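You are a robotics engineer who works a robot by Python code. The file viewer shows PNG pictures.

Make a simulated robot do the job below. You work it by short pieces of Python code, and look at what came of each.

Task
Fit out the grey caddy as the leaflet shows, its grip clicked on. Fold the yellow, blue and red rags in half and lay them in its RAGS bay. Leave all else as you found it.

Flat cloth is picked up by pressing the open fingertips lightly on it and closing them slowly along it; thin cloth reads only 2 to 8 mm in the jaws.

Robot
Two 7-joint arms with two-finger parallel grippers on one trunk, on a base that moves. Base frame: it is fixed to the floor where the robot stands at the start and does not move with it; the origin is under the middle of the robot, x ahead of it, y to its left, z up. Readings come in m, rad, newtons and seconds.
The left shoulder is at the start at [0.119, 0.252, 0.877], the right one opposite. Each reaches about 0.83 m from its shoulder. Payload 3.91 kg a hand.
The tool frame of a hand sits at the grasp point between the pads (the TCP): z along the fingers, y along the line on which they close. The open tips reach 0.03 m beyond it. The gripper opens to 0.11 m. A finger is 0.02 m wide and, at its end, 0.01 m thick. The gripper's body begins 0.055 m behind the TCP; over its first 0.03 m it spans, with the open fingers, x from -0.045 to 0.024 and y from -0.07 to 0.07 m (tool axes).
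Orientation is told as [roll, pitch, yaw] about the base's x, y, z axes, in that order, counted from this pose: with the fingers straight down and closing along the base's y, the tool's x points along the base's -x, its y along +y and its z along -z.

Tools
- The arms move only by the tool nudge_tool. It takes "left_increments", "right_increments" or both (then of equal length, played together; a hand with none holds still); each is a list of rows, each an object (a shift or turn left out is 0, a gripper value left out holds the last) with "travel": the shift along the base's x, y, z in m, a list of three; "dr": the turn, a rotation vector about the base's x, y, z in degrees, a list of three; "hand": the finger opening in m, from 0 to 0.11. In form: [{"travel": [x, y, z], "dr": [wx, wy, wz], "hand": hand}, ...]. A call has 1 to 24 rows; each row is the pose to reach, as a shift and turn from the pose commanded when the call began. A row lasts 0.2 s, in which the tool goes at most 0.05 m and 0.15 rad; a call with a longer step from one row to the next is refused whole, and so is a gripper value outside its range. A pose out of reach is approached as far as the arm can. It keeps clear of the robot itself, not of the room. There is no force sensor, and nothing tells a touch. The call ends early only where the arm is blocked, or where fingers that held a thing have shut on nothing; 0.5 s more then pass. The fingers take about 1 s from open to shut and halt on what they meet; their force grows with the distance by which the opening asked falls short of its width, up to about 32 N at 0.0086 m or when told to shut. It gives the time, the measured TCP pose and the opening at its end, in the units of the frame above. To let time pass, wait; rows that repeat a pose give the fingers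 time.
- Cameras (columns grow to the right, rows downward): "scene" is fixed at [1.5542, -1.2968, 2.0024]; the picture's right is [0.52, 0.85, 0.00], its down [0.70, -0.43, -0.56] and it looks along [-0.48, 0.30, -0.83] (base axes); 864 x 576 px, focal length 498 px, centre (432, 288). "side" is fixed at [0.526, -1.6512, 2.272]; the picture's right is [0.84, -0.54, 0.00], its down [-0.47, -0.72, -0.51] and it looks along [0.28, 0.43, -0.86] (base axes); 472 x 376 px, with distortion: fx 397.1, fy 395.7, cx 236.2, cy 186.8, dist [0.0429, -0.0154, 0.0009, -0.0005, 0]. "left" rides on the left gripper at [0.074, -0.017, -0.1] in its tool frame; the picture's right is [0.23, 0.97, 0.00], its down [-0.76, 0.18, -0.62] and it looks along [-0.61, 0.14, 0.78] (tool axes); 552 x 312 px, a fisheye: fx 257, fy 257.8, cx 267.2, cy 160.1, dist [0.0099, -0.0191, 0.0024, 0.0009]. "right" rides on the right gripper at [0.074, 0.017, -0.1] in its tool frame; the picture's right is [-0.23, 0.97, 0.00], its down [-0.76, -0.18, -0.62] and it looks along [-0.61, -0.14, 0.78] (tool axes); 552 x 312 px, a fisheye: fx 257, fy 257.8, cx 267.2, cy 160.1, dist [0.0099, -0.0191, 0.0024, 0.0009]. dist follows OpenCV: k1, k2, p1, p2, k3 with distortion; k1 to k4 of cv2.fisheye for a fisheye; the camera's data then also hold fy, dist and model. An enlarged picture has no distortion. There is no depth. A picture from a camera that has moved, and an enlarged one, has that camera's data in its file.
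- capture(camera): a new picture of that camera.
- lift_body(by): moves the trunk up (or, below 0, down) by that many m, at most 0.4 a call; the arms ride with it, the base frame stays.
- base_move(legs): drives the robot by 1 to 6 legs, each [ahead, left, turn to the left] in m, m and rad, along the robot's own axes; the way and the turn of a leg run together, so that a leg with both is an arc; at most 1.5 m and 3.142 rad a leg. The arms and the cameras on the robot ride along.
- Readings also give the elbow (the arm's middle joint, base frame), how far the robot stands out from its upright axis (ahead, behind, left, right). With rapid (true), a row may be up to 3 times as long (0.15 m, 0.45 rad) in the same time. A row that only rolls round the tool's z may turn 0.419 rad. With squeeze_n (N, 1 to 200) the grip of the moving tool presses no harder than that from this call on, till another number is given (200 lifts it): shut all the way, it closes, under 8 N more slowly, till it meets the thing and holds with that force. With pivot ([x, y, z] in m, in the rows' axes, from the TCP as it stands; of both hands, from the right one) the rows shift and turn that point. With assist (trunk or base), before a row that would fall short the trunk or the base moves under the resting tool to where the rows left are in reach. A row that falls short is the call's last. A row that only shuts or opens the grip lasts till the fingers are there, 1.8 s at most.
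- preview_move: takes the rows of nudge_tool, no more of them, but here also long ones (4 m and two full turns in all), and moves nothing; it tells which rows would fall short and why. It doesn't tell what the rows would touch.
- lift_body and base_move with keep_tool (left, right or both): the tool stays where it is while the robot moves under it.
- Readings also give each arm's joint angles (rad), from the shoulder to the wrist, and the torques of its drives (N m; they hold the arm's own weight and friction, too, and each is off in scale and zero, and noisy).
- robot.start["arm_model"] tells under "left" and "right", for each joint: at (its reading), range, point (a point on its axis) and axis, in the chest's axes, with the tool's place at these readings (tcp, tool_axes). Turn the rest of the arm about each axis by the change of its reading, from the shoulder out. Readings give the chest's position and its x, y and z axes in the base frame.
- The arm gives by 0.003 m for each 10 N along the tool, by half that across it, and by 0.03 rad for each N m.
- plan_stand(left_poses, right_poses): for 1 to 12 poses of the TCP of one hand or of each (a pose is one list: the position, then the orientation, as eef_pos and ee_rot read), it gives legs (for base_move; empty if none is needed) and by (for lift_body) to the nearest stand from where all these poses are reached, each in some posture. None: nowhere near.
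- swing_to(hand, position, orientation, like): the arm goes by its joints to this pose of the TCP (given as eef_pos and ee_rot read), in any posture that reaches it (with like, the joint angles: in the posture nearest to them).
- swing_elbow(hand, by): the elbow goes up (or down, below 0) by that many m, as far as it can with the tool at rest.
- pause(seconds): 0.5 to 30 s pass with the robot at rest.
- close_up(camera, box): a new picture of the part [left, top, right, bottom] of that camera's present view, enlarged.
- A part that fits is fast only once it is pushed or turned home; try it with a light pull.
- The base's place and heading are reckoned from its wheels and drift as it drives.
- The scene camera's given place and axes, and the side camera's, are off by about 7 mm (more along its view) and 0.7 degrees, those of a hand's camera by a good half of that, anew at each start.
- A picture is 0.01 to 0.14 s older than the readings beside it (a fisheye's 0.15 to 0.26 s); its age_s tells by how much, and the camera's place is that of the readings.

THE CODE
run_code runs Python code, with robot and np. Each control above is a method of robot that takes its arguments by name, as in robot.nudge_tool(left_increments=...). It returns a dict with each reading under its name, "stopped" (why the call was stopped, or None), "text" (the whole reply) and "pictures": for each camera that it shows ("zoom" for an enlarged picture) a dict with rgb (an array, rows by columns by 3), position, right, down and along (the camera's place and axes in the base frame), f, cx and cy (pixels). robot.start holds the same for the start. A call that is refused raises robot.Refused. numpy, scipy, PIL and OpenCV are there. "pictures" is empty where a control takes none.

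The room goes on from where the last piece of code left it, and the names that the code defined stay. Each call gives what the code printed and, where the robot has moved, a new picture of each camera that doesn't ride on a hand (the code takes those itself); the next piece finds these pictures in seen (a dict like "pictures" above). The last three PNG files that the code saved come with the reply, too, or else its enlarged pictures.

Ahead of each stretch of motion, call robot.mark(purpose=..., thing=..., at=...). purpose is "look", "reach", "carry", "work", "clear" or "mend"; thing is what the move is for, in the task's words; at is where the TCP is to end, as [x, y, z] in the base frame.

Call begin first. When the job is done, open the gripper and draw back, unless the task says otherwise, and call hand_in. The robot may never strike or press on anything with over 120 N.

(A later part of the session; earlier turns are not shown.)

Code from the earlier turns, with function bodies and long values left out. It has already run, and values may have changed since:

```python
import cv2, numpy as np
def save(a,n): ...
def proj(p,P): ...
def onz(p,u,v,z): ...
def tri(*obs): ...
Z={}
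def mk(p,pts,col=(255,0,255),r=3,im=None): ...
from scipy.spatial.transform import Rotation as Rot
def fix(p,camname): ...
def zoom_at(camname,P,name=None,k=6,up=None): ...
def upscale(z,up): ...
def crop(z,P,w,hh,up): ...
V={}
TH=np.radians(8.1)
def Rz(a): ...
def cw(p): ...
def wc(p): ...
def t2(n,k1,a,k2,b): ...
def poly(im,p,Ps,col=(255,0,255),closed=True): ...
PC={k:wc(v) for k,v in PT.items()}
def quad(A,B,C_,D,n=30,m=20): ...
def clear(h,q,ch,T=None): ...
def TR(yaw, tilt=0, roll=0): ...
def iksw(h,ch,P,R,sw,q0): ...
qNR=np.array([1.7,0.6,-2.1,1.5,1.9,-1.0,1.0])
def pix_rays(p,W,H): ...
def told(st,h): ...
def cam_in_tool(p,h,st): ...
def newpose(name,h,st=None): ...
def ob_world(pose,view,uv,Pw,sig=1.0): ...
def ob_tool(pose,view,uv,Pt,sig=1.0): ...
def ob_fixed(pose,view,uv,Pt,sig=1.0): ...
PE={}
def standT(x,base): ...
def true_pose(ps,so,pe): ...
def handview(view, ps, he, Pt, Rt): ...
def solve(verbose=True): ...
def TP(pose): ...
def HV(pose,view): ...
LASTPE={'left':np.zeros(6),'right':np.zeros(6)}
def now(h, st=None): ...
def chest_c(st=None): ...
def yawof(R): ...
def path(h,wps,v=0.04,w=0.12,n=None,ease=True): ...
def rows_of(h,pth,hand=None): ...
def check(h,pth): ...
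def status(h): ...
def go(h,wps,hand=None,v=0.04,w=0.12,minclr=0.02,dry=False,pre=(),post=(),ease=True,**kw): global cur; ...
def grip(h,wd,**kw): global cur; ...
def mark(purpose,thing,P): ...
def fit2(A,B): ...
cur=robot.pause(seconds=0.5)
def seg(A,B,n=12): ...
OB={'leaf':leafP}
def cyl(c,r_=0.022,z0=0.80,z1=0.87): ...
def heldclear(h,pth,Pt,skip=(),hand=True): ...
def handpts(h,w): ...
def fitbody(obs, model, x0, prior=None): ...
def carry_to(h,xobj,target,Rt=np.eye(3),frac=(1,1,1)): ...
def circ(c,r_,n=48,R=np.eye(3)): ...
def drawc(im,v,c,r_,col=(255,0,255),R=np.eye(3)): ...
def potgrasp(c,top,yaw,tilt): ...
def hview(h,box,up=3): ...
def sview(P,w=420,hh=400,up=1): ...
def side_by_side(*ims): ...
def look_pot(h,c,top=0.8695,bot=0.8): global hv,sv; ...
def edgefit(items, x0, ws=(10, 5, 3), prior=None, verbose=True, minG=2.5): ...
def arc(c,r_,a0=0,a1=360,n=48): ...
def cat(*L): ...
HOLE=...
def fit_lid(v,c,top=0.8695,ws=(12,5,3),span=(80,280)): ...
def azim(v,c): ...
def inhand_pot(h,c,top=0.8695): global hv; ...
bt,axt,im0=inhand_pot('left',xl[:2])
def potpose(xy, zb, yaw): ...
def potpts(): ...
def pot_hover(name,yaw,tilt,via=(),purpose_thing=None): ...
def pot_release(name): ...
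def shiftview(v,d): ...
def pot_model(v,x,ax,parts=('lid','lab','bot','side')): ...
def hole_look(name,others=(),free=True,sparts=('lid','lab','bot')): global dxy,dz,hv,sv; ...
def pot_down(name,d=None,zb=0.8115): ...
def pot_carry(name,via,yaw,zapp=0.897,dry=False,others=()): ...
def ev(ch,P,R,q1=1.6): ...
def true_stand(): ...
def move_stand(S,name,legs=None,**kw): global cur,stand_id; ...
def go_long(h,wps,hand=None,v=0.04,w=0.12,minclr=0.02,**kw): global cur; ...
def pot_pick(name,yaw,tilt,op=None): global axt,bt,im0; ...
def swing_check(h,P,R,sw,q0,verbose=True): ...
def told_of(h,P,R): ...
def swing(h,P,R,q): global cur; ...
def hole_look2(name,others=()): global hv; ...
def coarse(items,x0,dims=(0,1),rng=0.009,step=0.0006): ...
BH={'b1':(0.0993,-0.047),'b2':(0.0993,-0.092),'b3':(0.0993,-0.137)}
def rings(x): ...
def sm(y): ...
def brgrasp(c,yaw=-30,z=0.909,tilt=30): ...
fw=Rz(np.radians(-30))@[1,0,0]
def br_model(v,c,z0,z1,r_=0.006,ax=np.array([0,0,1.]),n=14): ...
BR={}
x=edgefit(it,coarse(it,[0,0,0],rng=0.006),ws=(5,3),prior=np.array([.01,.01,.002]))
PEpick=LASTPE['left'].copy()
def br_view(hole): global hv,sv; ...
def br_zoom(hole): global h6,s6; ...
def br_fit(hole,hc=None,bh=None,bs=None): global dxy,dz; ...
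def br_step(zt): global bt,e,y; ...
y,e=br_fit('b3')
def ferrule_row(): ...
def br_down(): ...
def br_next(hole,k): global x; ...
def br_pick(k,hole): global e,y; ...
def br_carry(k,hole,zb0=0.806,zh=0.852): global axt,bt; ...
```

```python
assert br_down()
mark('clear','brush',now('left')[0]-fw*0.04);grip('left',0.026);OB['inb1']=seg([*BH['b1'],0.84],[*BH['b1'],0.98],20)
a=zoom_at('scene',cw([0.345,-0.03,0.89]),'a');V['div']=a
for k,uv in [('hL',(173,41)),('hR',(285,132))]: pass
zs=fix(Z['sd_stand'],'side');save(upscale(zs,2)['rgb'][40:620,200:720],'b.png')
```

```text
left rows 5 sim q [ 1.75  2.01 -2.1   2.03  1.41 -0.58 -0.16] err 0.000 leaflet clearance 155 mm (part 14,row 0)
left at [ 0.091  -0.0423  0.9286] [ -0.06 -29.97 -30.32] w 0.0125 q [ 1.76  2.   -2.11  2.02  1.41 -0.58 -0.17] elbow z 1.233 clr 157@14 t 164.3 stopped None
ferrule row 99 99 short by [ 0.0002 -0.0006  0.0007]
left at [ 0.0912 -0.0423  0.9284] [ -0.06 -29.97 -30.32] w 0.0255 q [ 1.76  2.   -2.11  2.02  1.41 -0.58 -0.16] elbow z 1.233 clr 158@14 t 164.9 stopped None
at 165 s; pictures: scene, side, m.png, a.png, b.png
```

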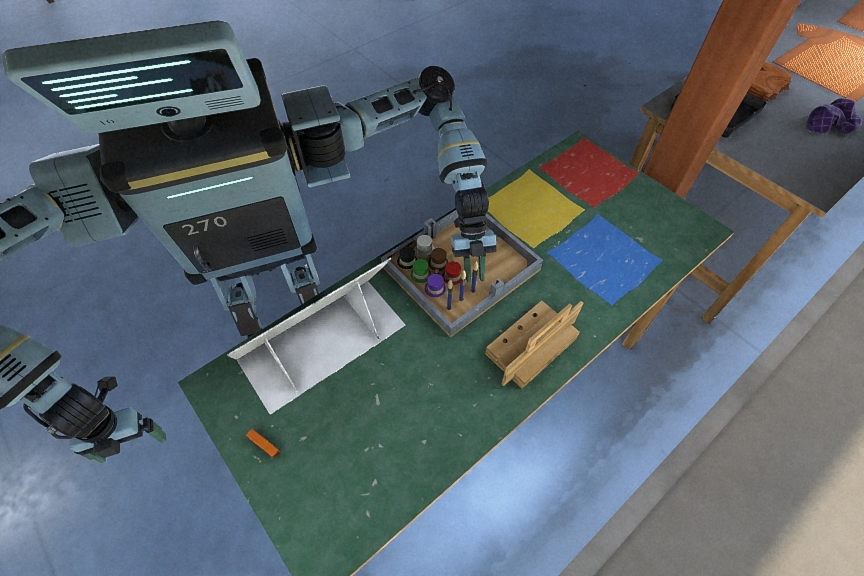

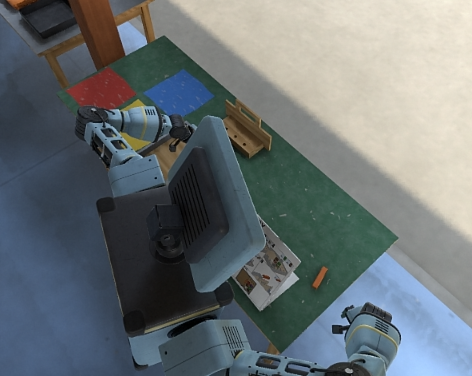

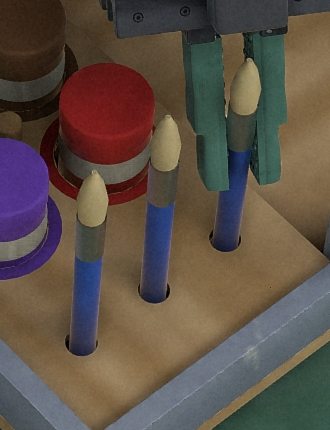

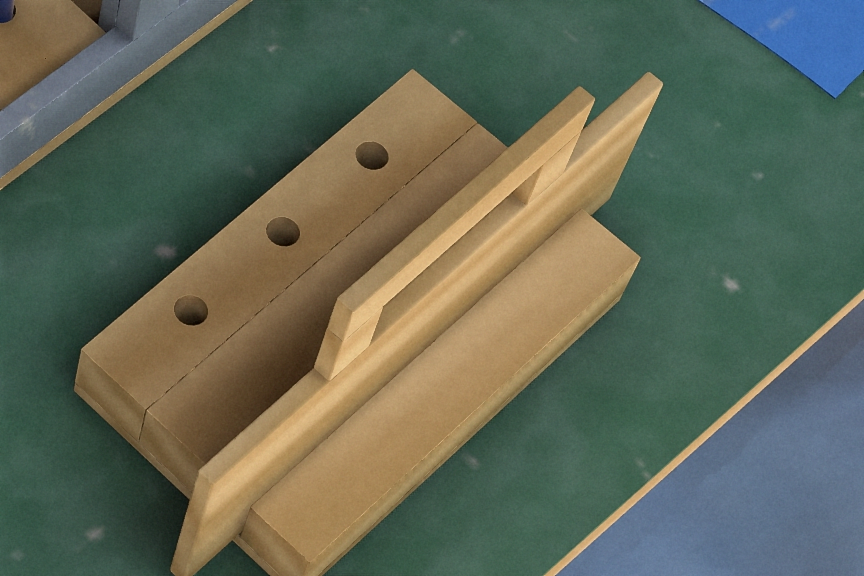

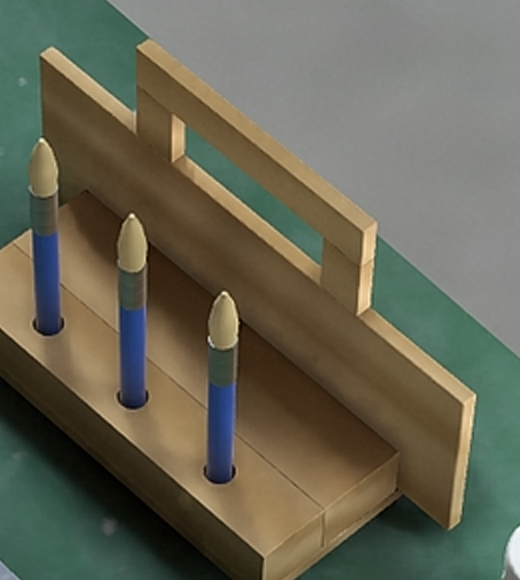

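```python
zb_=upscale(zs,2);V['b']=dict(zb_,cx=zb_['cx']-200,cy=zb_['cy']-40)
D={}
for n,u1,u2 in[('hLn',(580,86),(136,47)),('hLf',(595,99),(149,39)),('hRn',(336,299),(364,231)),('hRf',(351,312),(377,221)),('dLn',(648,71),(40,55)),('dLf',(662,84),(53,47)),('dRn',(198,470),(463,403)),('dRf',(213,484),(476,394)),('barRn',(327,330),(361,264)),('botRn',(170,571),(449,530))]: D[n]=wc(t2(n,'div',u1,'b',u2))
dc=np.mean([D[k] for k in('hLn','hLf','hRn','hRf')],0);dv=D['dLn']+D['dLf']-D['dRn']-D['dRf'];dyaw=np.degrees(np.arctan2(dv[1],dv[0]))-180;print(dc,dyaw,np.linalg.norm(dv)/2)
Rg=TR(dyaw,-10);G=np.r_[dc[:2],dc[2]-0.012]-Rg@[0,0,0.014];P,R=now('left');print(G)
wps=[(P-fw*0.03+[0,0,0.012],),([0.07,0.01,0.99],TR(-38,22)),([0.2,0.03,1.04],TR(-62,5)),([0.32,-0.02,1.035],TR(-85,-8)),(G+[0,0,0.04],Rg)]
pth=path('left',wps);heldclear('left',pth[1:],handpts('left',0.04));go('left',wps,dry=True)
```

```text
hLn [0.3385 0.0465 0.9656] [0.0003, 0.0003]
hLf [0.3465 0.0467 0.965 ] [0.0003, 0.0003]
hRn [ 0.3432 -0.1035  0.9668] [0.0007, 0.0007]
hRf [ 0.3512 -0.1034  0.9673] [0.0008, 0.0008]
dLn [0.3359 0.1146 0.906 ] [0.0001, 0.0001]
dLf [0.3441 0.1145 0.9056] [0.0002, 0.0002]
dRn [ 0.3454 -0.1716  0.9071] [0.0006, 0.0006]
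dRf [ 0.3535 -0.1714  0.9068] [0.0004, 0.0004]
barRn [ 0.3439 -0.1031  0.9423] [0.0013, 0.0013]
botRn [ 0.3458 -0.1717  0.8079] [0.0004, 0.0004]
[ 0.3449 -0.0284  0.9662] -88.10465082276907 0.28618891039826216
[ 0.3449 -0.0308  0.968 ]
clear {'div': '21@11.5', 'posts': '44@0.0', 'red': '36@0.0', 'inb2': '33@0.0', 'inb1': '14@0.0'}
left rows 13 sim q [ 1.64  0.97 -1.6   0.7   1.45 -1.47 -1.44] err 0.000 leaflet clearance 158 mm (part 3,row 12)
NOT MOVED: every row is in reach
at 165 s; pictures: scene, side
```

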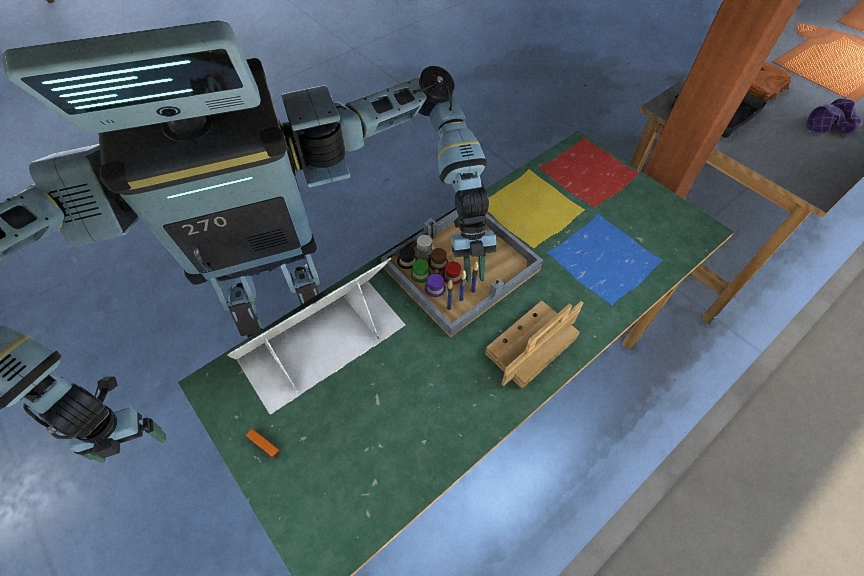

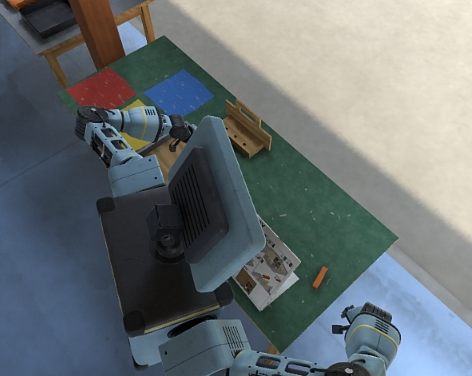

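```python
G=np.r_[dc[:2],dc[2]-0.013]-Rg@[0,0,0.01];wps[-1]=(G+[0,0,0.043],Rg)
mark('reach','divider with the carrying handle',G)
go('left',wps,hand=lambda s:None if s<0.25 else 0.04)
DM={}
for e_,s_ in(('F',1),('N',-1)):
    for sd_,t_ in(('l',1),('r',-1)):
        DM['h'+e_+sd_]=np.array([s_*0.075,t_*0.004,0.1597]);DM['d'+e_+sd_]=np.array([s_*0.143,t_*0.004,0.0999]);DM['b'+e_+sd_]=np.array([s_*0.143,t_*0.004,0.])
def divpts(x): return {k:np.array(x[:3])+Rot.from_rotvec(x[3:]).as_matrix()@v for k,v in DM.items()}
xd=np.r_[dc[:2],0.8065,0,0,np.radians(dyaw)]
newpose('S3_3','left');hv=hview('left',(150,0,400,190));sv=sview([0.345,-0.03,0.93],600,500)
P,R=now('left');tp=cw(P+np.array([[x_,y_,.03] for x_ in(-.01,.01) for y_ in(.02,.03)])@R.T)
save(side_by_side(mk(hv,cw(list(divpts(xd).values())),r=2),mk(sv,tp,r=2)),'m.png');print({k:proj(hv,cw(v))[0].round() for k,v in divpts(xd).items() if k[1]=='F'},proj(sv,tp)+[750,0])
```

```text
left rows 13 sim q [ 1.64  0.97 -1.6   0.7   1.45 -1.47 -1.44] err 0.000 leaflet clearance 158 mm (part 3,row 12)
left at [ 0.3443 -0.0303  1.0053] [ -0.11  10.19 -88.02] w 0.0405 q [ 1.65  0.97 -1.62  0.69  1.46 -1.46 -1.45] elbow z 1.225 clr 156@3 t 168.2 stopped None
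{'hFl': array([295., 649.]), 'dFl': array([264., 677.]), 'bFl': array([275., 530.]), 'hFr': array([264., 644.]), 'dFr': array([242., 674.]), 'bFr': array([259., 527.])} [[1100.3361  233.0316]
 [1119.8818  249.382 ]
 [1134.201   199.9095]
 [1153.7909  216.081 ]]
at 168 s; pictures: scene, side, m.png
```

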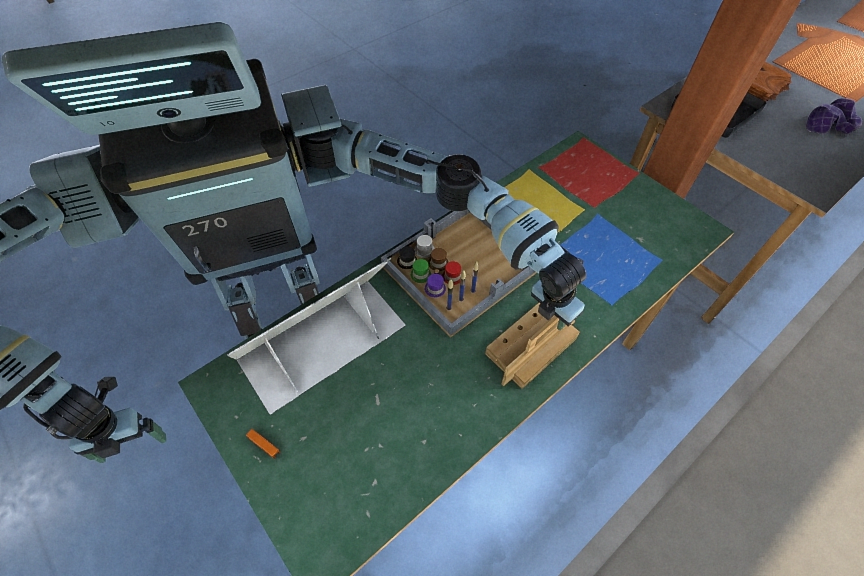

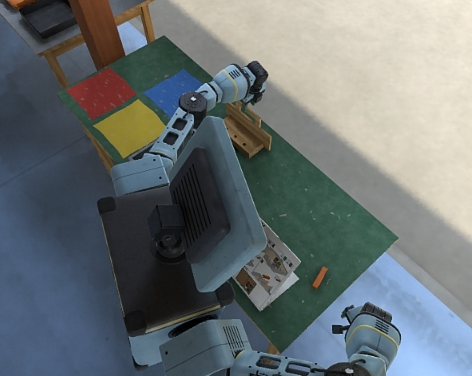

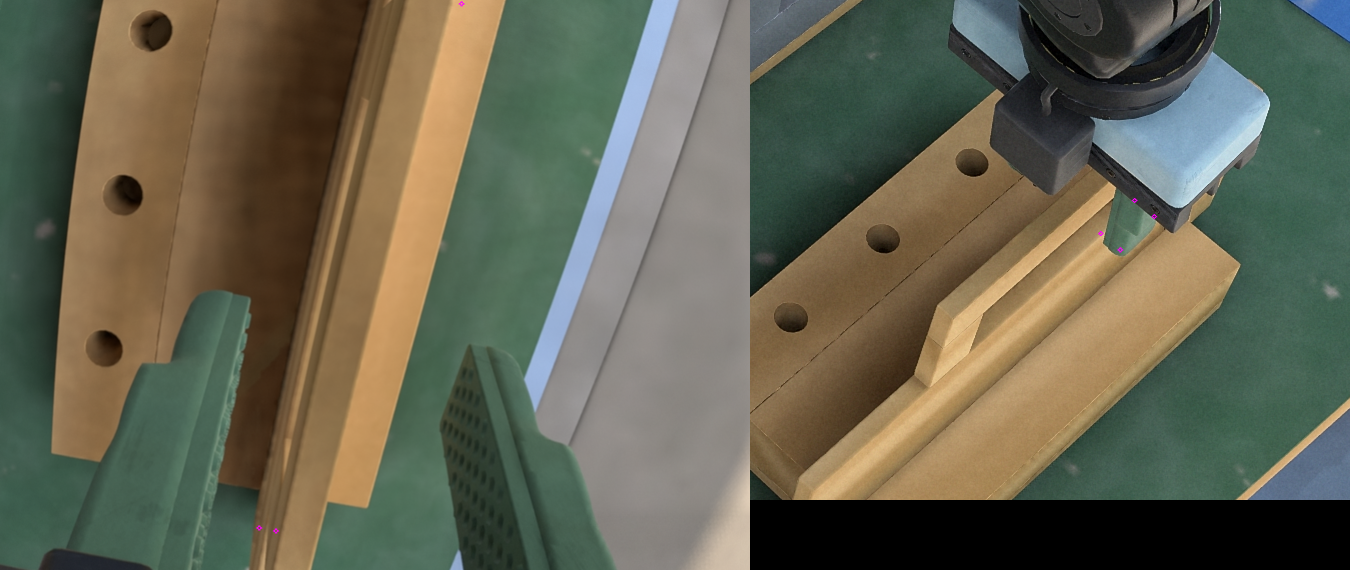

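```python
m=hv['raw']
for uv,u2 in[((150,31),(971.5-750,162.5)),((122.5,195),(883-750,239)),((104,349),(790.5-750,317.5))]: ob_world('S3_3',m,uv,onz(sv,*u2,0.838),0.5)
ob_fixed('S3_3',sv,(1102-750,241),[-.01,.0202,.03],0.8)
solve();LASTPE['left']=PE['S3_3'];status('left');hv=hview('left',(150,0,400,190))
def dedge(x,z,t,a0=-0.06,a1=0.03,n=14):
    R_=Rot.from_rotvec(x[3:]).as_matrix();A=np.array(x[:3])+np.array([[s,t,z] for s in np.linspace(a0,a1,n)])@R_.T;return A,A+R_[:,0]*0.001
f_=lambda y:cat(*[dedge(np.r_[xd[0]+y[0],xd[1:5],xd[5]+y[1]],0.1597,t) for t in(-0.004,0.004)])
yy=edgefit([(hv,f_)],[0,0],ws=(10,5,3));print(np.degrees(yy[1]))
Rg=TR(dyaw+np.degrees(yy[1]),-10);G=np.r_[dc[0]+yy[0],dc[1],dc[2]-0.013]-Rg@[0,0,0.01]
go('left',[(G,Rg)],v=0.02,hand=0.028,post=[0.0],squeeze_n=200)
P,R=now('left');xd[0]+=yy[0];xd[5]+=yy[1];Rd=Rot.from_rotvec(xd[3:]).as_matrix();dT=((xd[:3]-P)@R,R.T@Rd);print(dT[0])
def divpose(c,z,yaw): Ro=Rz(np.radians(yaw));Rn=Ro@dT[1].T;return np.array([c[0],c[1],z])-Rn@dT[0],Rn
dP=dT[0]+np.vstack([quad(DM['bNl'],DM['bFl'],DM['dFl'],DM['dNl'],30,10),quad(DM['hNl'],DM['hFl'],DM['hFl']-[0,0,.06],DM['hNl']-[0,0,.06],12,5)])@dT[1].T
OB.pop('div');y0=np.degrees(xd[5])
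wps=[divpose(xd,0.83,y0),divpose(xd,0.86,y0),divpose([0.31,0.01],0.905,-76),divpose([0.22,0.065],0.925,-42),divpose([0.09,0.04],0.925,-10),divpose([0.005,0.002],0.915,0),divpose([0,-0.002],0.893,0)]
pth=path('left',wps,v=0.035,w=0.11);heldclear('left',pth,dP);heldclear('left',pth,handpts('left',0.008));go('left',wps,v=0.035,w=0.11,dry=True)
```

```text
HE {'left': array([-0.0017, -0.0001,  0.0035, -0.0024, -0.0058, -0.0041]), 'right': array([ 0., -0.,  0.,  0., -0.,  0.])}
SO [-0.0028 -0.0058  0.0044 -0.0289]
PE S3_3 [ 0.0003 -0.0017  0.001  -0.0035 -0.0003 -0.001 ]
w S3_3 [0.3 0.2 0.4]
f S3_3 [0.2]
left at [ 0.347  -0.0326  1.0054] [ -0.13  10.   -88.31] w 0.0405 q [ 1.65  0.97 -1.62  0.69  1.46 -1.46 -1.45] elbow z 1.225 clr 156@3 t 168.2 stopped None
fit [ 0.0011 -0.0005] n [28] inl 28 med 0.03 mm
-0.03052146908022719
left rows 4 sim q [ 1.56  0.94 -1.62  0.63  1.49 -1.38 -1.46] err 0.000 leaflet clearance 142 mm (part 4,row 3)
left at [ 0.3466 -0.0301  0.9636] [ -0.25  10.   -87.91] w 0.0088 q [ 1.55  0.92 -1.6   0.6   1.48 -1.39 -1.48] elbow z 1.204 clr 139@4 t 170.0 stopped None
[-0.0256  0.0001  0.155 ]
clear {'posts': '13@18.5', 'walls': '44@18.5', 'white': '40@18.5', 'brown': '40@18.5', 'red': '40@18.5', 'inb1': '49@18.5'}
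clear {}
left rows 19 sim q [ 1.8   2.06 -1.65  2.11  1.6  -1.71  0.41] err 0.000 leaflet clearance 149 mm (part 3,row 0)
NOT MOVED: every row is in reach
at 170 s; pictures: scene, side, 752_zoom.png, 753_zoom.png, 754_zoom.png
```

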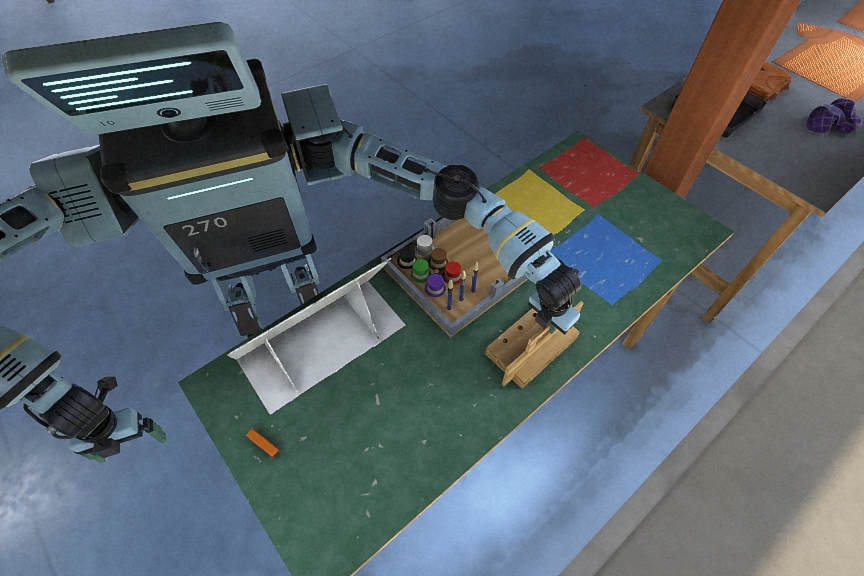

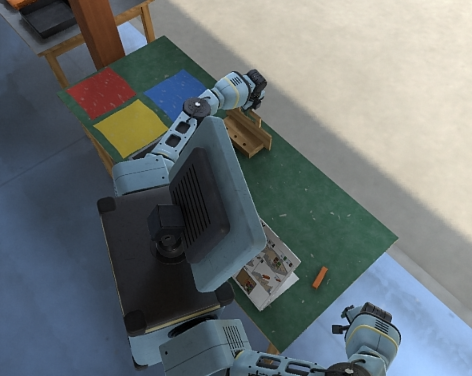

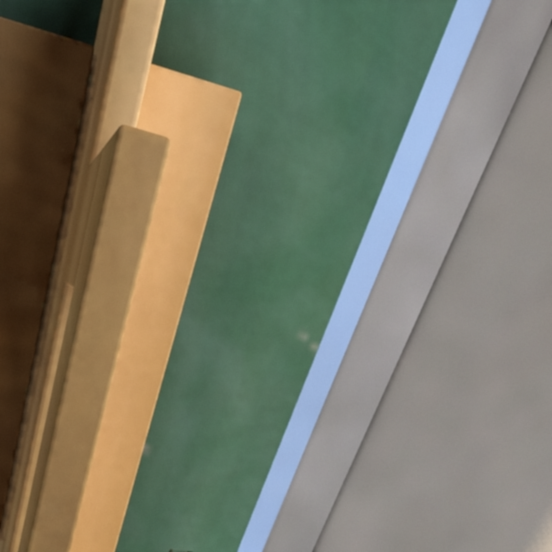

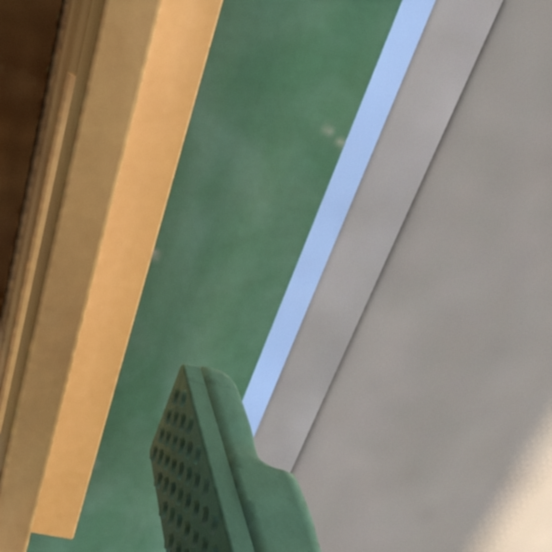

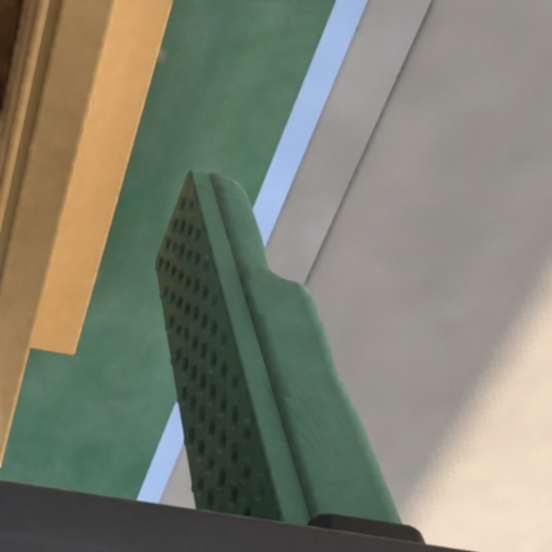

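```python
wps[-1]=divpose([0,-0.002],0.895,0)
mark('carry','divider with the carrying handle',divpose([0,-0.002],0.814,0)[0]);go('left',wps,v=0.035,w=0.11)
LASTPE['left']=PE['S3_1']+np.r_[Rz(TH)@[-0.001,-0.0015,0],0,0,0]
def div_now(): P,R=now('left');return np.r_[P+R@dT[0],Rot.from_matrix(R@dT[1]).as_rotvec()]
def div_look():
    global hv,sN,sF
    hv=hview('left',(200,0,340,190),up=3);z=div_now()[2]
    sN=crop(zoom_at('scene',cw([-0.14,0,z+0.04])),cw([-0.135,0,z+0.04]),170,285,2);sF=crop(zoom_at('scene',cw([0.14,0,z+0.04])),cw([0.14,0,z+0.04]),170,285,2)
    pts=divpts(div_now());save(side_by_side(*[mk(v,cw(list(pts.values())),r=2) for v in(hv,sN,sF)]),'m.png')
    print({k:proj(sN,cw(v))[0].round()+[420,0] for k,v in pts.items() if k[1]=='N' and k[0]!='h'},{k:proj(sF,cw(v))[0].round()+[760,0] for k,v in pts.items() if k[1]=='F' and k[0]!='h'})
div_look()
```

```text
left rows 19 sim q [ 1.81  2.06 -1.65  2.11  1.61 -1.72  0.41] err 0.000 leaflet clearance 149 mm (part 3,row 0)
left at [ 0.0016 -0.0008  1.0516] [-0.32 10.21 -0.05] w 0.0088 q [ 1.76  2.06 -1.62  2.1   1.62 -1.7   0.4 ] elbow z 1.246 clr 178@14 t 174.2 stopped None
{'dNl': array([582.,  75.]), 'bNl': array([581., 363.]), 'dNr': array([556.,  91.]), 'bNr': array([557., 378.])} {'dFl': array([982., 115.]), 'bFl': array([929., 383.]), 'dFr': array([956., 134.]), 'bFr': array([904., 402.])}
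at 174 s; pictures: scene, side, m.png
```

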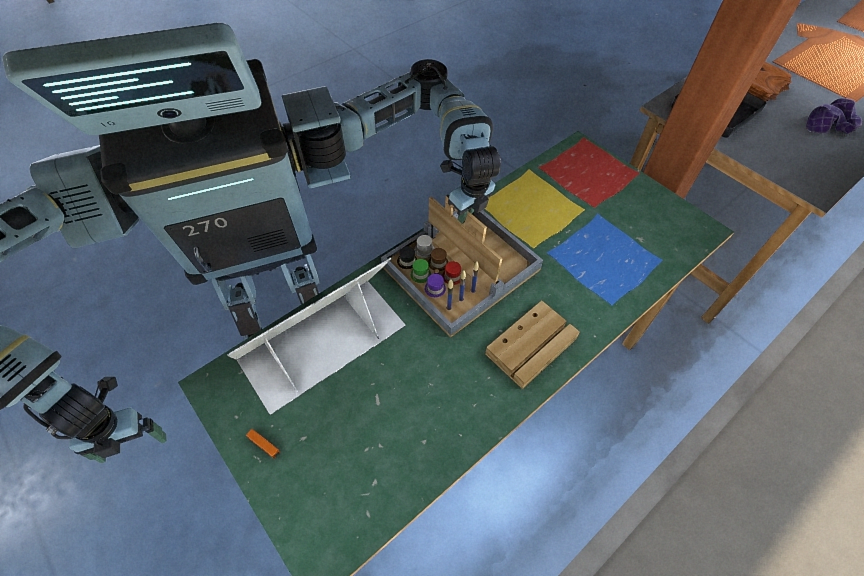

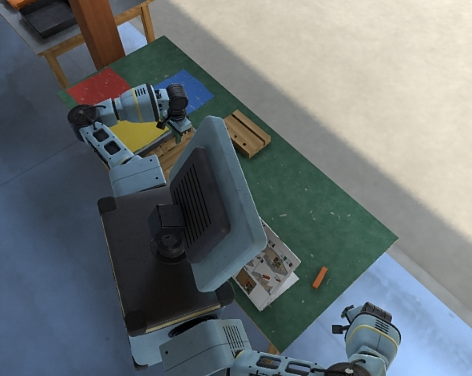

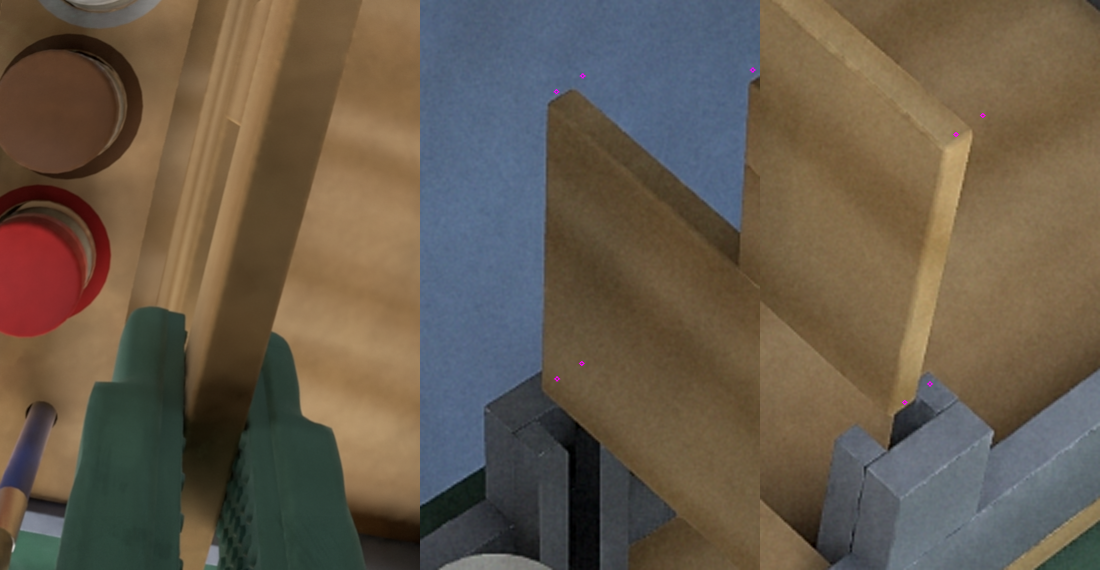

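```python
newpose('S3_4','left');hv=hview('left',(100,0,480,200),up=3);im=hv['rgb'].copy()
for k in HOLE: drawc(im,hv,[*HOLE[k],0.84],0.0303)
for z in(0.849,0.8135): poly(im,hv,[cw([u,v,z]) for u,v in[(.145,-.168),(.145,.168),(-.145,.168)]],closed=False)
save(im,'m.png')
```

```text
at 174 s; pictures: m.png
```

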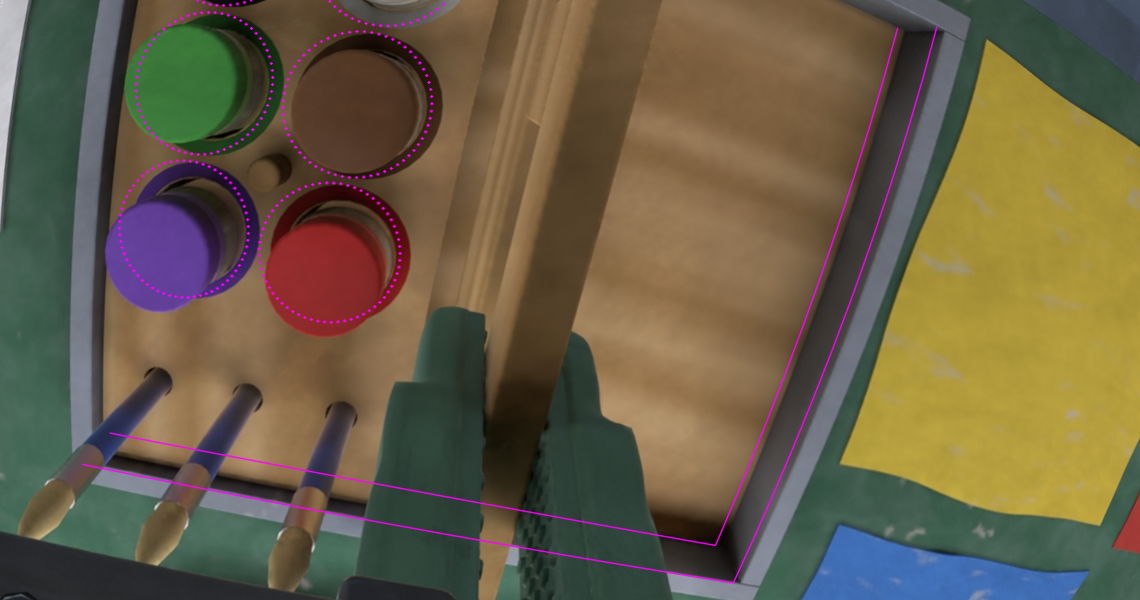

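```python
m=hv['raw']
for uv,p_,s_ in[((944,33),[-.145,.168,.849],.8),((970,21),[-.156,.179,.849],.8),((742,582),[.145,.168,.849],.8),((158,382),[*BH['b3'],.84],.7),((247.5,398.5),[*BH['b2'],.84],.7),((341,417),[*BH['b1'],.84],.7),((987,39),PC['yNR'],1.2),((841,463),PC['yFR'],1.2),((1102,526),PC['yFL'],1.5)]: ob_world('S3_4',m,uv,cw(p_),s_)
for k in('brown','red','green','purple'):
    c=HOLE[k];az=azim(hv,c);xx=edgefit([(hv,lambda x:arc([x[0],x[1],.84],.0303,az-75,az+75,30))],[c[0],c[1]+.004],ws=(8,4),verbose=False);ob_world('S3_4',m,proj(hv,cw([*xx,.84]))[0],cw([*c,.84]),.6)
solve();LASTPE['left']=PE['S3_4'];status('left');x0=div_now();print(x0[:3],np.degrees(x0[3:]))
hv=hview('left',(200,0,340,190),up=3)
def vedge(x,s,t,z0,z1,n=12):
    R_=Rot.from_rotvec(x[3:]).as_matrix();A=np.array(x[:3])+np.array([[s,t,z] for z in np.linspace(z0,z1,n)])@R_.T;return A,A+R_[:,2]*0.001
ob=[(sN,(548-420,103),'dNr',.5),(sN,(573-420,88),'dNl',.5),(sN,(543-420,390),'bNr',.5),(sF,(944-760,151),'dFr',.5),(sF,(972-760,130),'dFl',.5),(sF,(891-760,416),'bFr',.5),(sF,(917-760,398),'bFl',.5)]
x1=fitbody(ob,DM,x0,prior=np.array([.0012]*3+[.006]*3))
its=[(hv,lambda x:cat(dedge(x,0.1597,0.004,-0.07,-0.015),dedge(x,0.1597,-0.004,-0.07,-0.005))),(sN,lambda x:cat(vedge(x,-.143,-.004,.005,.095),dedge(x,0,-.004,-.14,-.10),dedge(x,.0999,.004,-.138,-.10))),(sF,lambda x:cat(vedge(x,.143,.004,.005,.095),vedge(x,.143,-.004,.005,.095),dedge(x,0,-.004,.11,.14),dedge(x,.0999,.004,.1,.138)))]
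x2=edgefit(its,x1,ws=(6,4),minG=1.0);print(x2[:3],np.degrees(x2[3:]));pts=divpts(x2);print({k:pts[k].round(4) for k in('bNl','bNr','bFl','bFr')})
save(side_by_side(*[mk(v,cw(fn(x2)[0]),r=1) for v,fn in its]),'m.png')
```

```text
HE {'left': array([-0.0016,  0.0001,  0.0034, -0.0013, -0.0063, -0.0032]), 'right': array([-0.,  0.,  0., -0.,  0.,  0.])}
SO [-0.0023 -0.0072  0.0047 -0.0273]
PE S3_4 [-0.0004 -0.002   0.0008 -0.0055 -0.0022 -0.0009]
w S3_4 [1.6 1.  1.  0.7 0.5 0.3 1.4 1.1 2.3 0.3 0.3 0.3 0.2]
left at [ 0.0003 -0.0019  1.0517] [-0.45 10.12  0.02] w 0.0088 q [ 1.76  2.06 -1.62  2.1   1.62 -1.7   0.4 ] elbow z 1.246 clr 178@14 t 174.2 stopped None
[-0.0018 -0.003   0.8947] [-0.2001  0.1204 -0.1695]
pose [-0.001  -0.0033  0.8929] [-0.22  0.35 -0.13] res [0.4 0.3 0.5 0.4 0.1 0.2 0.2]
fit [-0.0013 -0.0037  0.8928 -0.0115  0.0079 -0.0006] n [2, 40, 52] inl 87 med 0.05 mm
[-0.0013 -0.0037  0.8928] [-0.6591  0.45   -0.0341]
{'bNl': array([-0.1443,  0.0004,  0.8938]), 'bNr': array([-0.1443, -0.0076,  0.8939]), 'bFl': array([0.1417, 0.0002, 0.8916]), 'bFr': array([ 0.1417, -0.0078,  0.8917])}
at 174 s; pictures: m.png
```

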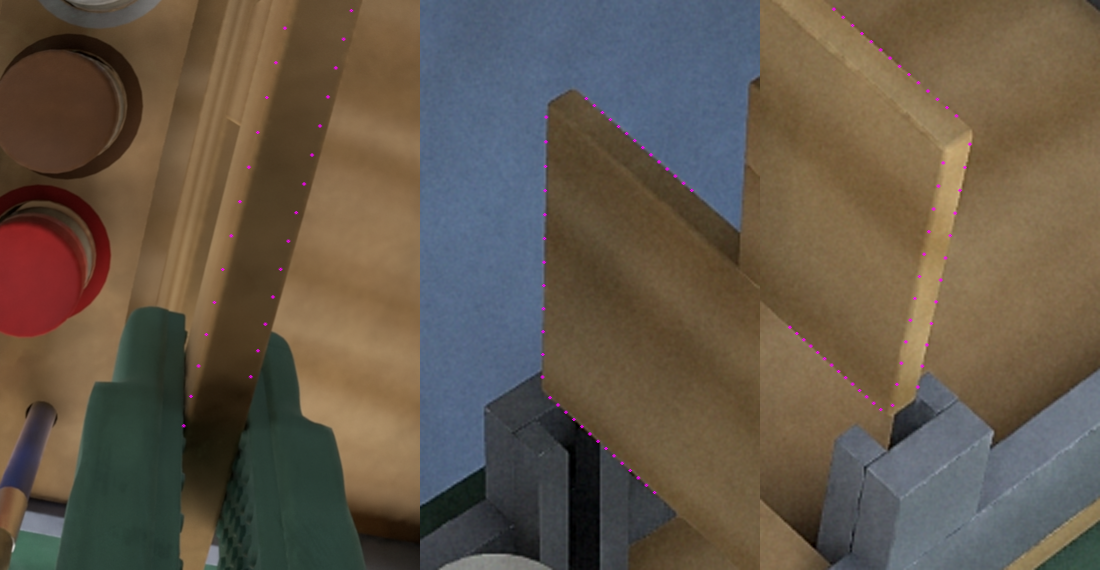

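```python
xe=np.r_[-0.0015,-0.0031,0.8922,np.radians([-0.4,0.35,-0.1])];P,R=now('left');dT=((xe[:3]-P)@R,R.T@Rot.from_rotvec(xe[3:]).as_matrix())
go('left',[divpose([0,-0.002],0.8885,0),divpose([0,-0.002],0.884,0),divpose([0,-0.002],0.872,0)],v=0.005)
print(div_now(),cur['left_joint torques']);div_look()
```

```text
left rows 6 sim q [ 1.75  2.06 -1.68  2.11  1.58 -1.63  0.41] err 0.000 leaflet clearance 170 mm (part 14,row 5)
left at [ 0.0014 -0.0015  1.0317] [-0.05  9.83  0.02] w 0.0088 q [ 1.74  2.05 -1.67  2.1   1.58 -1.63  0.4 ] elbow z 1.247 clr 171@14 t 175.7 stopped None
[ 0.0004 -0.0016  0.8722 -0.0001  0.0011 -0.0029] [0.28, 1.26, 7.04, 0.23, 0.16, -0.36, -0.06]
{'dNl': array([579.,  89.]), 'bNl': array([579., 370.]), 'dNr': array([553., 105.]), 'bNr': array([554., 385.])} {'dFl': array([979., 130.]), 'bFl': array([928., 393.]), 'dFr': array([953., 149.]), 'bFr': array([903., 411.])}
at 176 s; pictures: scene, side, m.png
```

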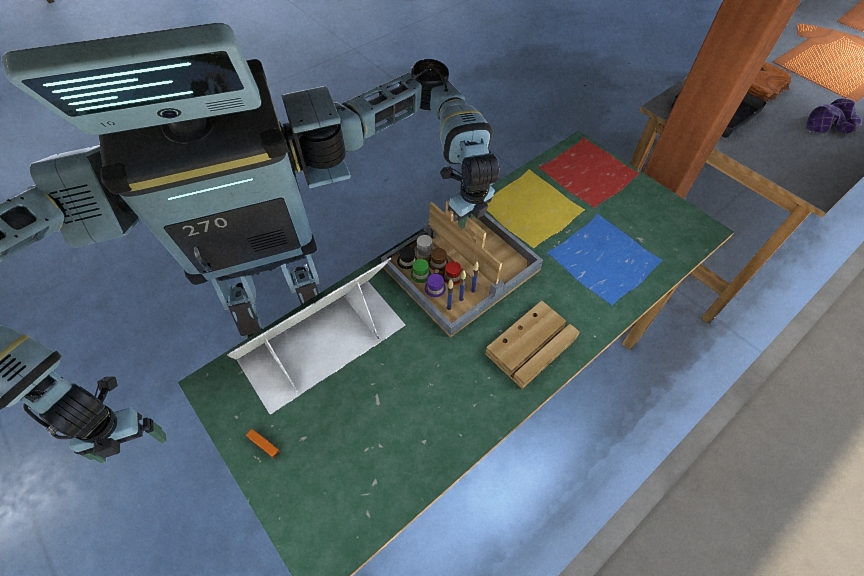

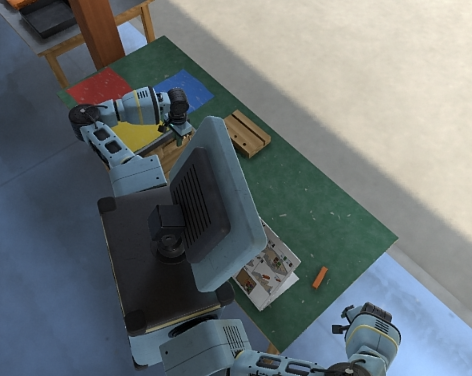

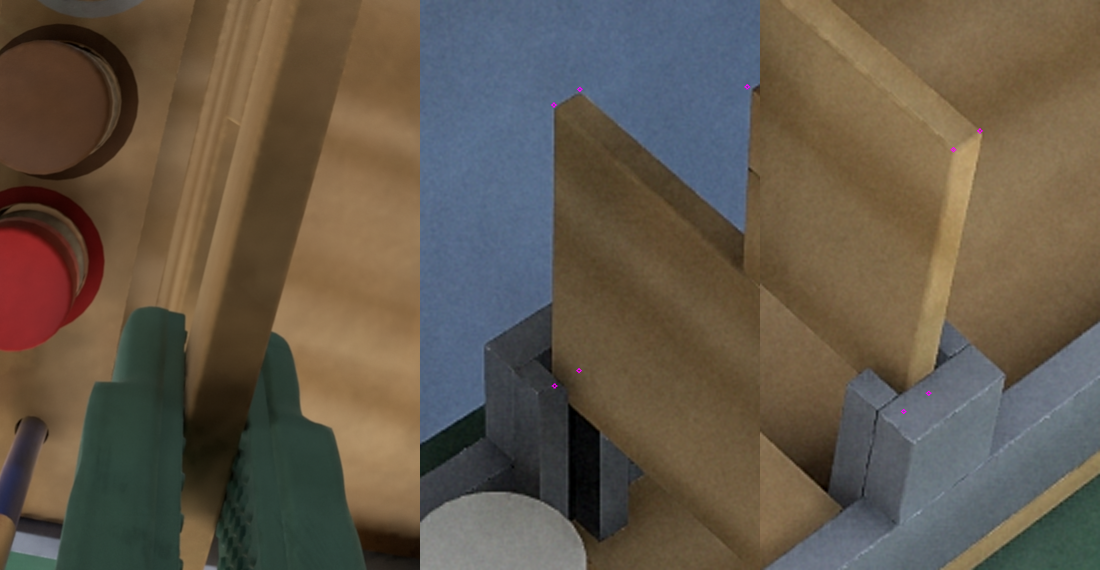

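```python
P,R=now('left');Tend=P-[0.0003,0.0002,0.8722-0.8125]
go('left',[(Tend,)],v=0.011);print(div_now(),cur['left_joint torques'],now('left')[0]-Tend);div_look()
a=zoom_at('scene',cw([0.09,-0.717,0.81]));V['g1']=crop(a,cw([0.09,-0.717,0.81]),260,220,3)
b=zoom_at('side',cw([0.09,-0.717,0.81]),up=1);V['g2']=crop(b,cw([0.09,-0.717,0.81]),150,165,4);save(side_by_side(V['g1']['rgb'],V['g2']['rgb']),'a.png')
```

```text
left rows 7 sim q [ 1.71  2.01 -1.85  2.07  1.5  -1.44  0.41] err 0.000 leaflet clearance 164 mm (part 14,row 6)
left at [ 0.001  -0.0017  0.9722] [-0.11  9.83 -0.1 ] w 0.0088 q [ 1.71  2.01 -1.85  2.06  1.5  -1.44  0.41] elbow z 1.245 clr 166@14 t 177.4 stopped None
[ 0.     -0.002   0.8127 -0.0011  0.0011 -0.0048] [0.5, 0.9, 6.89, 0.61, 0.19, -0.44, 0.03] [-0.     -0.      0.0002]
{'dNl': array([580., 100.]), 'bNl': array([579., 363.]), 'dNr': array([555., 115.]), 'bNr': array([555., 378.])} {'dFl': array([974., 141.]), 'bFl': array([926., 385.]), 'dFr': array([948., 159.]), 'bFr': array([901., 403.])}
at 177 s; pictures: scene, side, m.png, a.png
```

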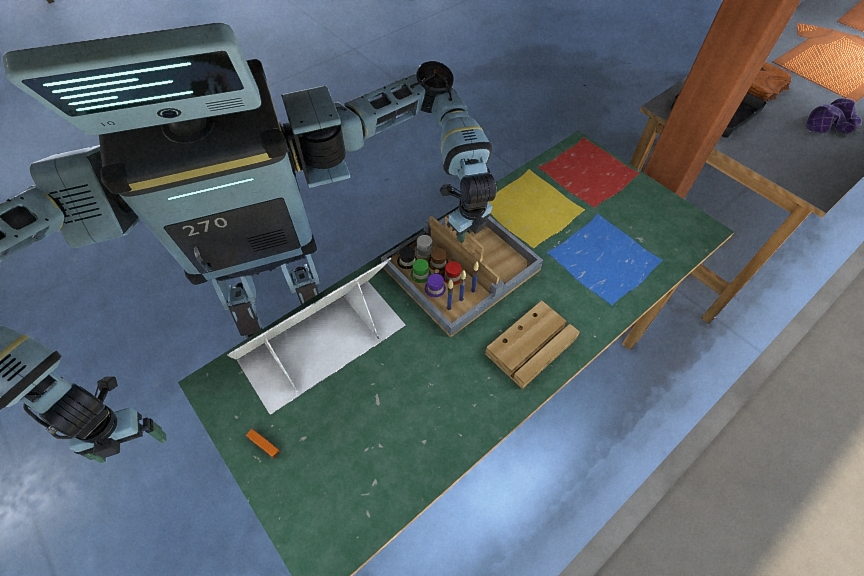

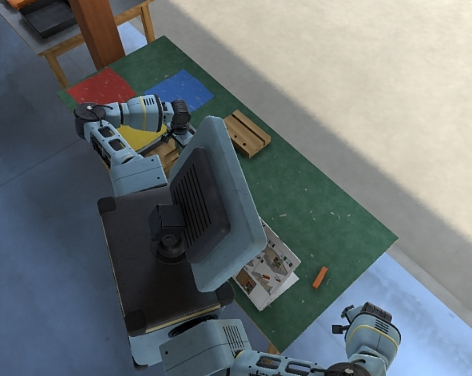

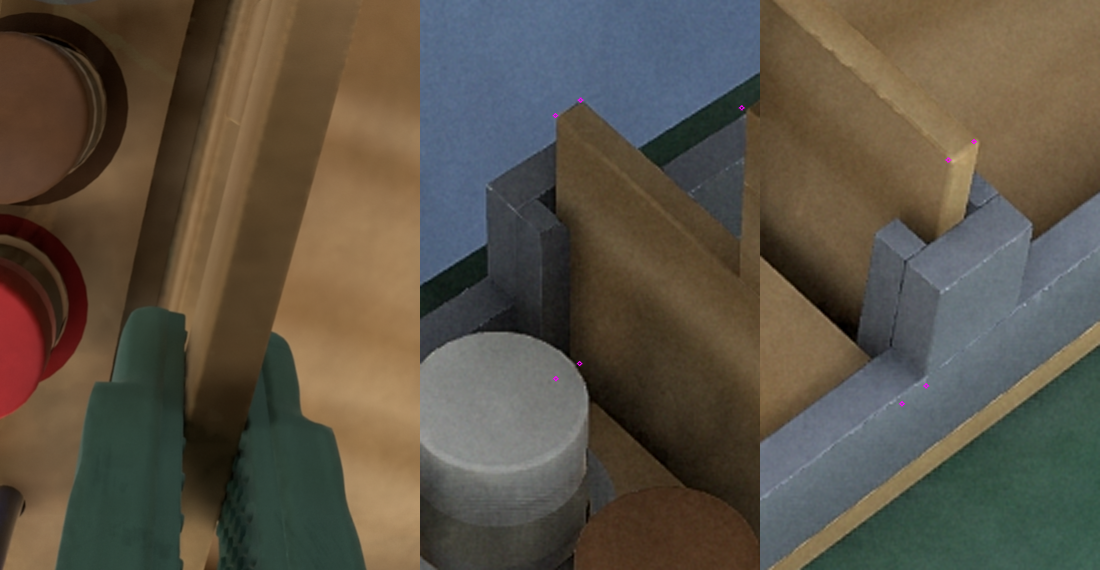

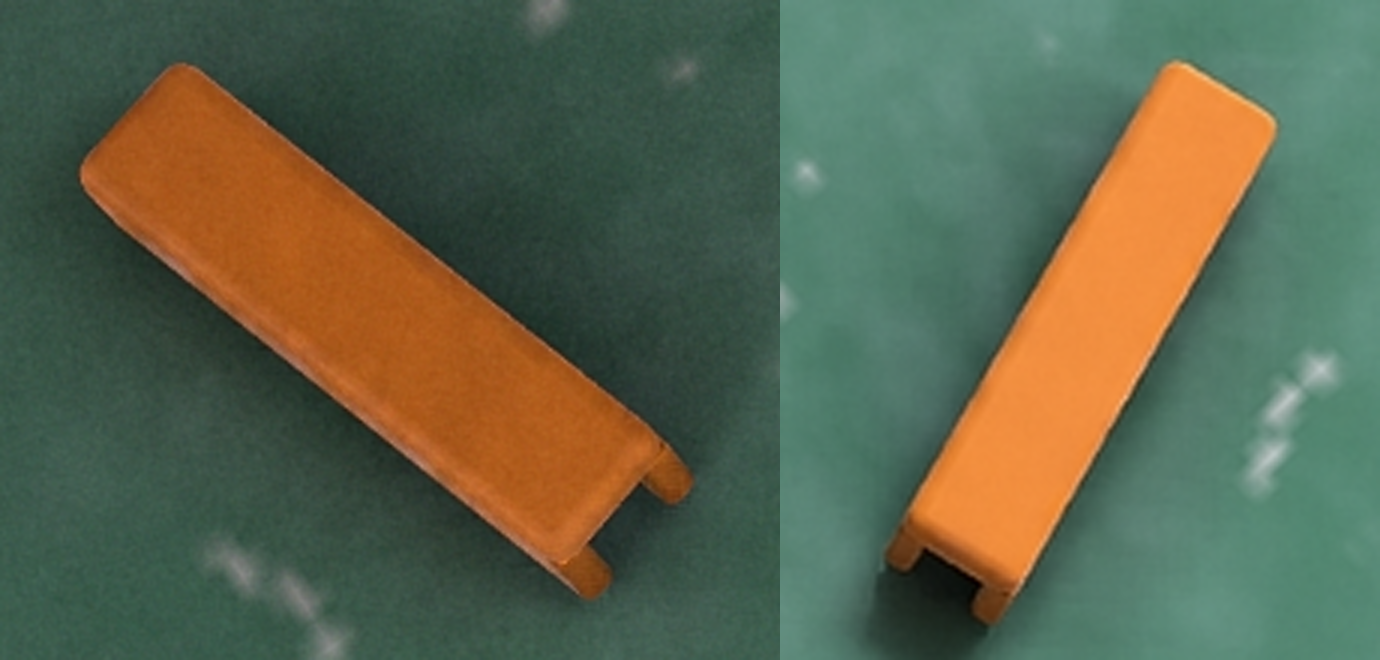

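```python
P,R=now('left');mark('work','divider with the carrying handle',P-[0,0,0.003])
go('left',[(P-[0,0,0.005],)],v=0.004);print('gave',now('left')[0]-P,div_now()[:3],cur['left_joint torques'])
mark('clear','divider with the carrying handle',P+[0,0,0.06]);grip('left',0.04)
g1,g2=V['g1'],V['g2']
GP=[wc(tri((g1,*a_),(g2,*b_))[0]) for a_,b_ in[((183,57),(904-780,520)),((73,176),(1014-780,596)),((556,570),(1283-780,122)),((668,440),(1173-780,54))]];print(np.round(GP,4))
gc=np.mean(GP,0);gv=GP[2]+GP[3]-GP[0]-GP[1];gyaw=np.degrees(np.arctan2(gv[1],gv[0]));print(gc,gyaw,np.linalg.norm(gv)/2,np.linalg.norm(GP[0]-GP[1]))
print([((wc(onz(g1,*p_,0.8))-gc)@Rz(np.radians(gyaw))).round(4) for p_ in[(697,485),(675,508),(616,578),(592,603)]])
ch=chest_c()
for t in(0,-15):
  for sw in(45,60,75,90):
    q,e=iksw('right',ch,np.r_[gc[:2],0.834],TR(gyaw,t),sw,qNR);c=clear('right',q,ch);print(t,sw,q.round(2),round(e,4),int(c.min()*1000),c.argmin())
status('right')
```

```text
left rows 2 sim q [ 1.71  2.01 -1.86  2.06  1.5  -1.43  0.41] err 0.000 leaflet clearance 164 mm (part 14,row 0)
left at [ 0.001  -0.0023  0.9708] [0.07 9.78 0.02] w 0.0088 q [ 1.74  2.   -1.88  2.06  1.49 -1.45  0.41] elbow z 1.242 clr 164@14 t 178.3 stopped None
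gave [-0.     -0.0006 -0.0014] [ 0.0002 -0.0021  0.8113] [-0.21, 0.92, 4.58, 0.16, 0.14, 0.28, -0.07]
left at [ 0.0008 -0.0025  0.9669] [0.06 9.84 0.25] w 0.0396 q [ 1.73  2.   -1.88  2.06  1.48 -1.44  0.42] elbow z 1.242 clr 164@14 t 179.2 stopped None
[[ 0.0441 -0.7197  0.82  ]
 [ 0.0486 -0.7388  0.819 ]
 [ 0.1353 -0.7152  0.8188]
 [ 0.1302 -0.6959  0.8192]]
[ 0.0895 -0.7174  0.8192] 15.299854969184015 0.0896067619790351 0.019655475999942416
[array([ 0.0443,  0.0097, -0.0192]), array([ 0.0441,  0.0058, -0.0192]), array([ 0.0441, -0.0052, -0.0192]), array([ 0.0439, -0.0094, -0.0192])]
0 45 [ 1.76  0.05 -2.44  1.22  1.97 -0.78  0.37] 0.0 20 9
0 60 [ 1.66  0.15 -2.21  1.22  1.72 -0.93  0.43] 0.0 23 9
0 75 [ 1.53  0.22 -1.97  1.22  1.51 -1.08  0.44] 0.0 25 9
0 90 [ 1.39  0.26 -1.72  1.22  1.31 -1.23  0.41] 0.0 26 9
-15 45 [ 1.66 -0.08 -2.44  0.88  2.18 -1.14  0.14] 0.0 11 8
-15 60 [ 1.58 -0.   -2.2   0.88  1.93 -1.24  0.2 ] 0.0 13 8
-15 75 [ 1.49  0.05 -1.96  0.88  1.68 -1.35  0.23] 0.0 13 8
-15 90 [ 1.38  0.08 -1.71  0.88  1.45 -1.47  0.23] 0.0 12 8
right at [-0.0169 -0.9235  0.9834] [ -0.06   0.34 -20.15] w 0.11 q [-0.86  2.52  0.48  1.73  2.02 -0.82  0.68] elbow z 1.369 clr 173@13 t 179.2 stopped None
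at 179 s; pictures: scene, side
```

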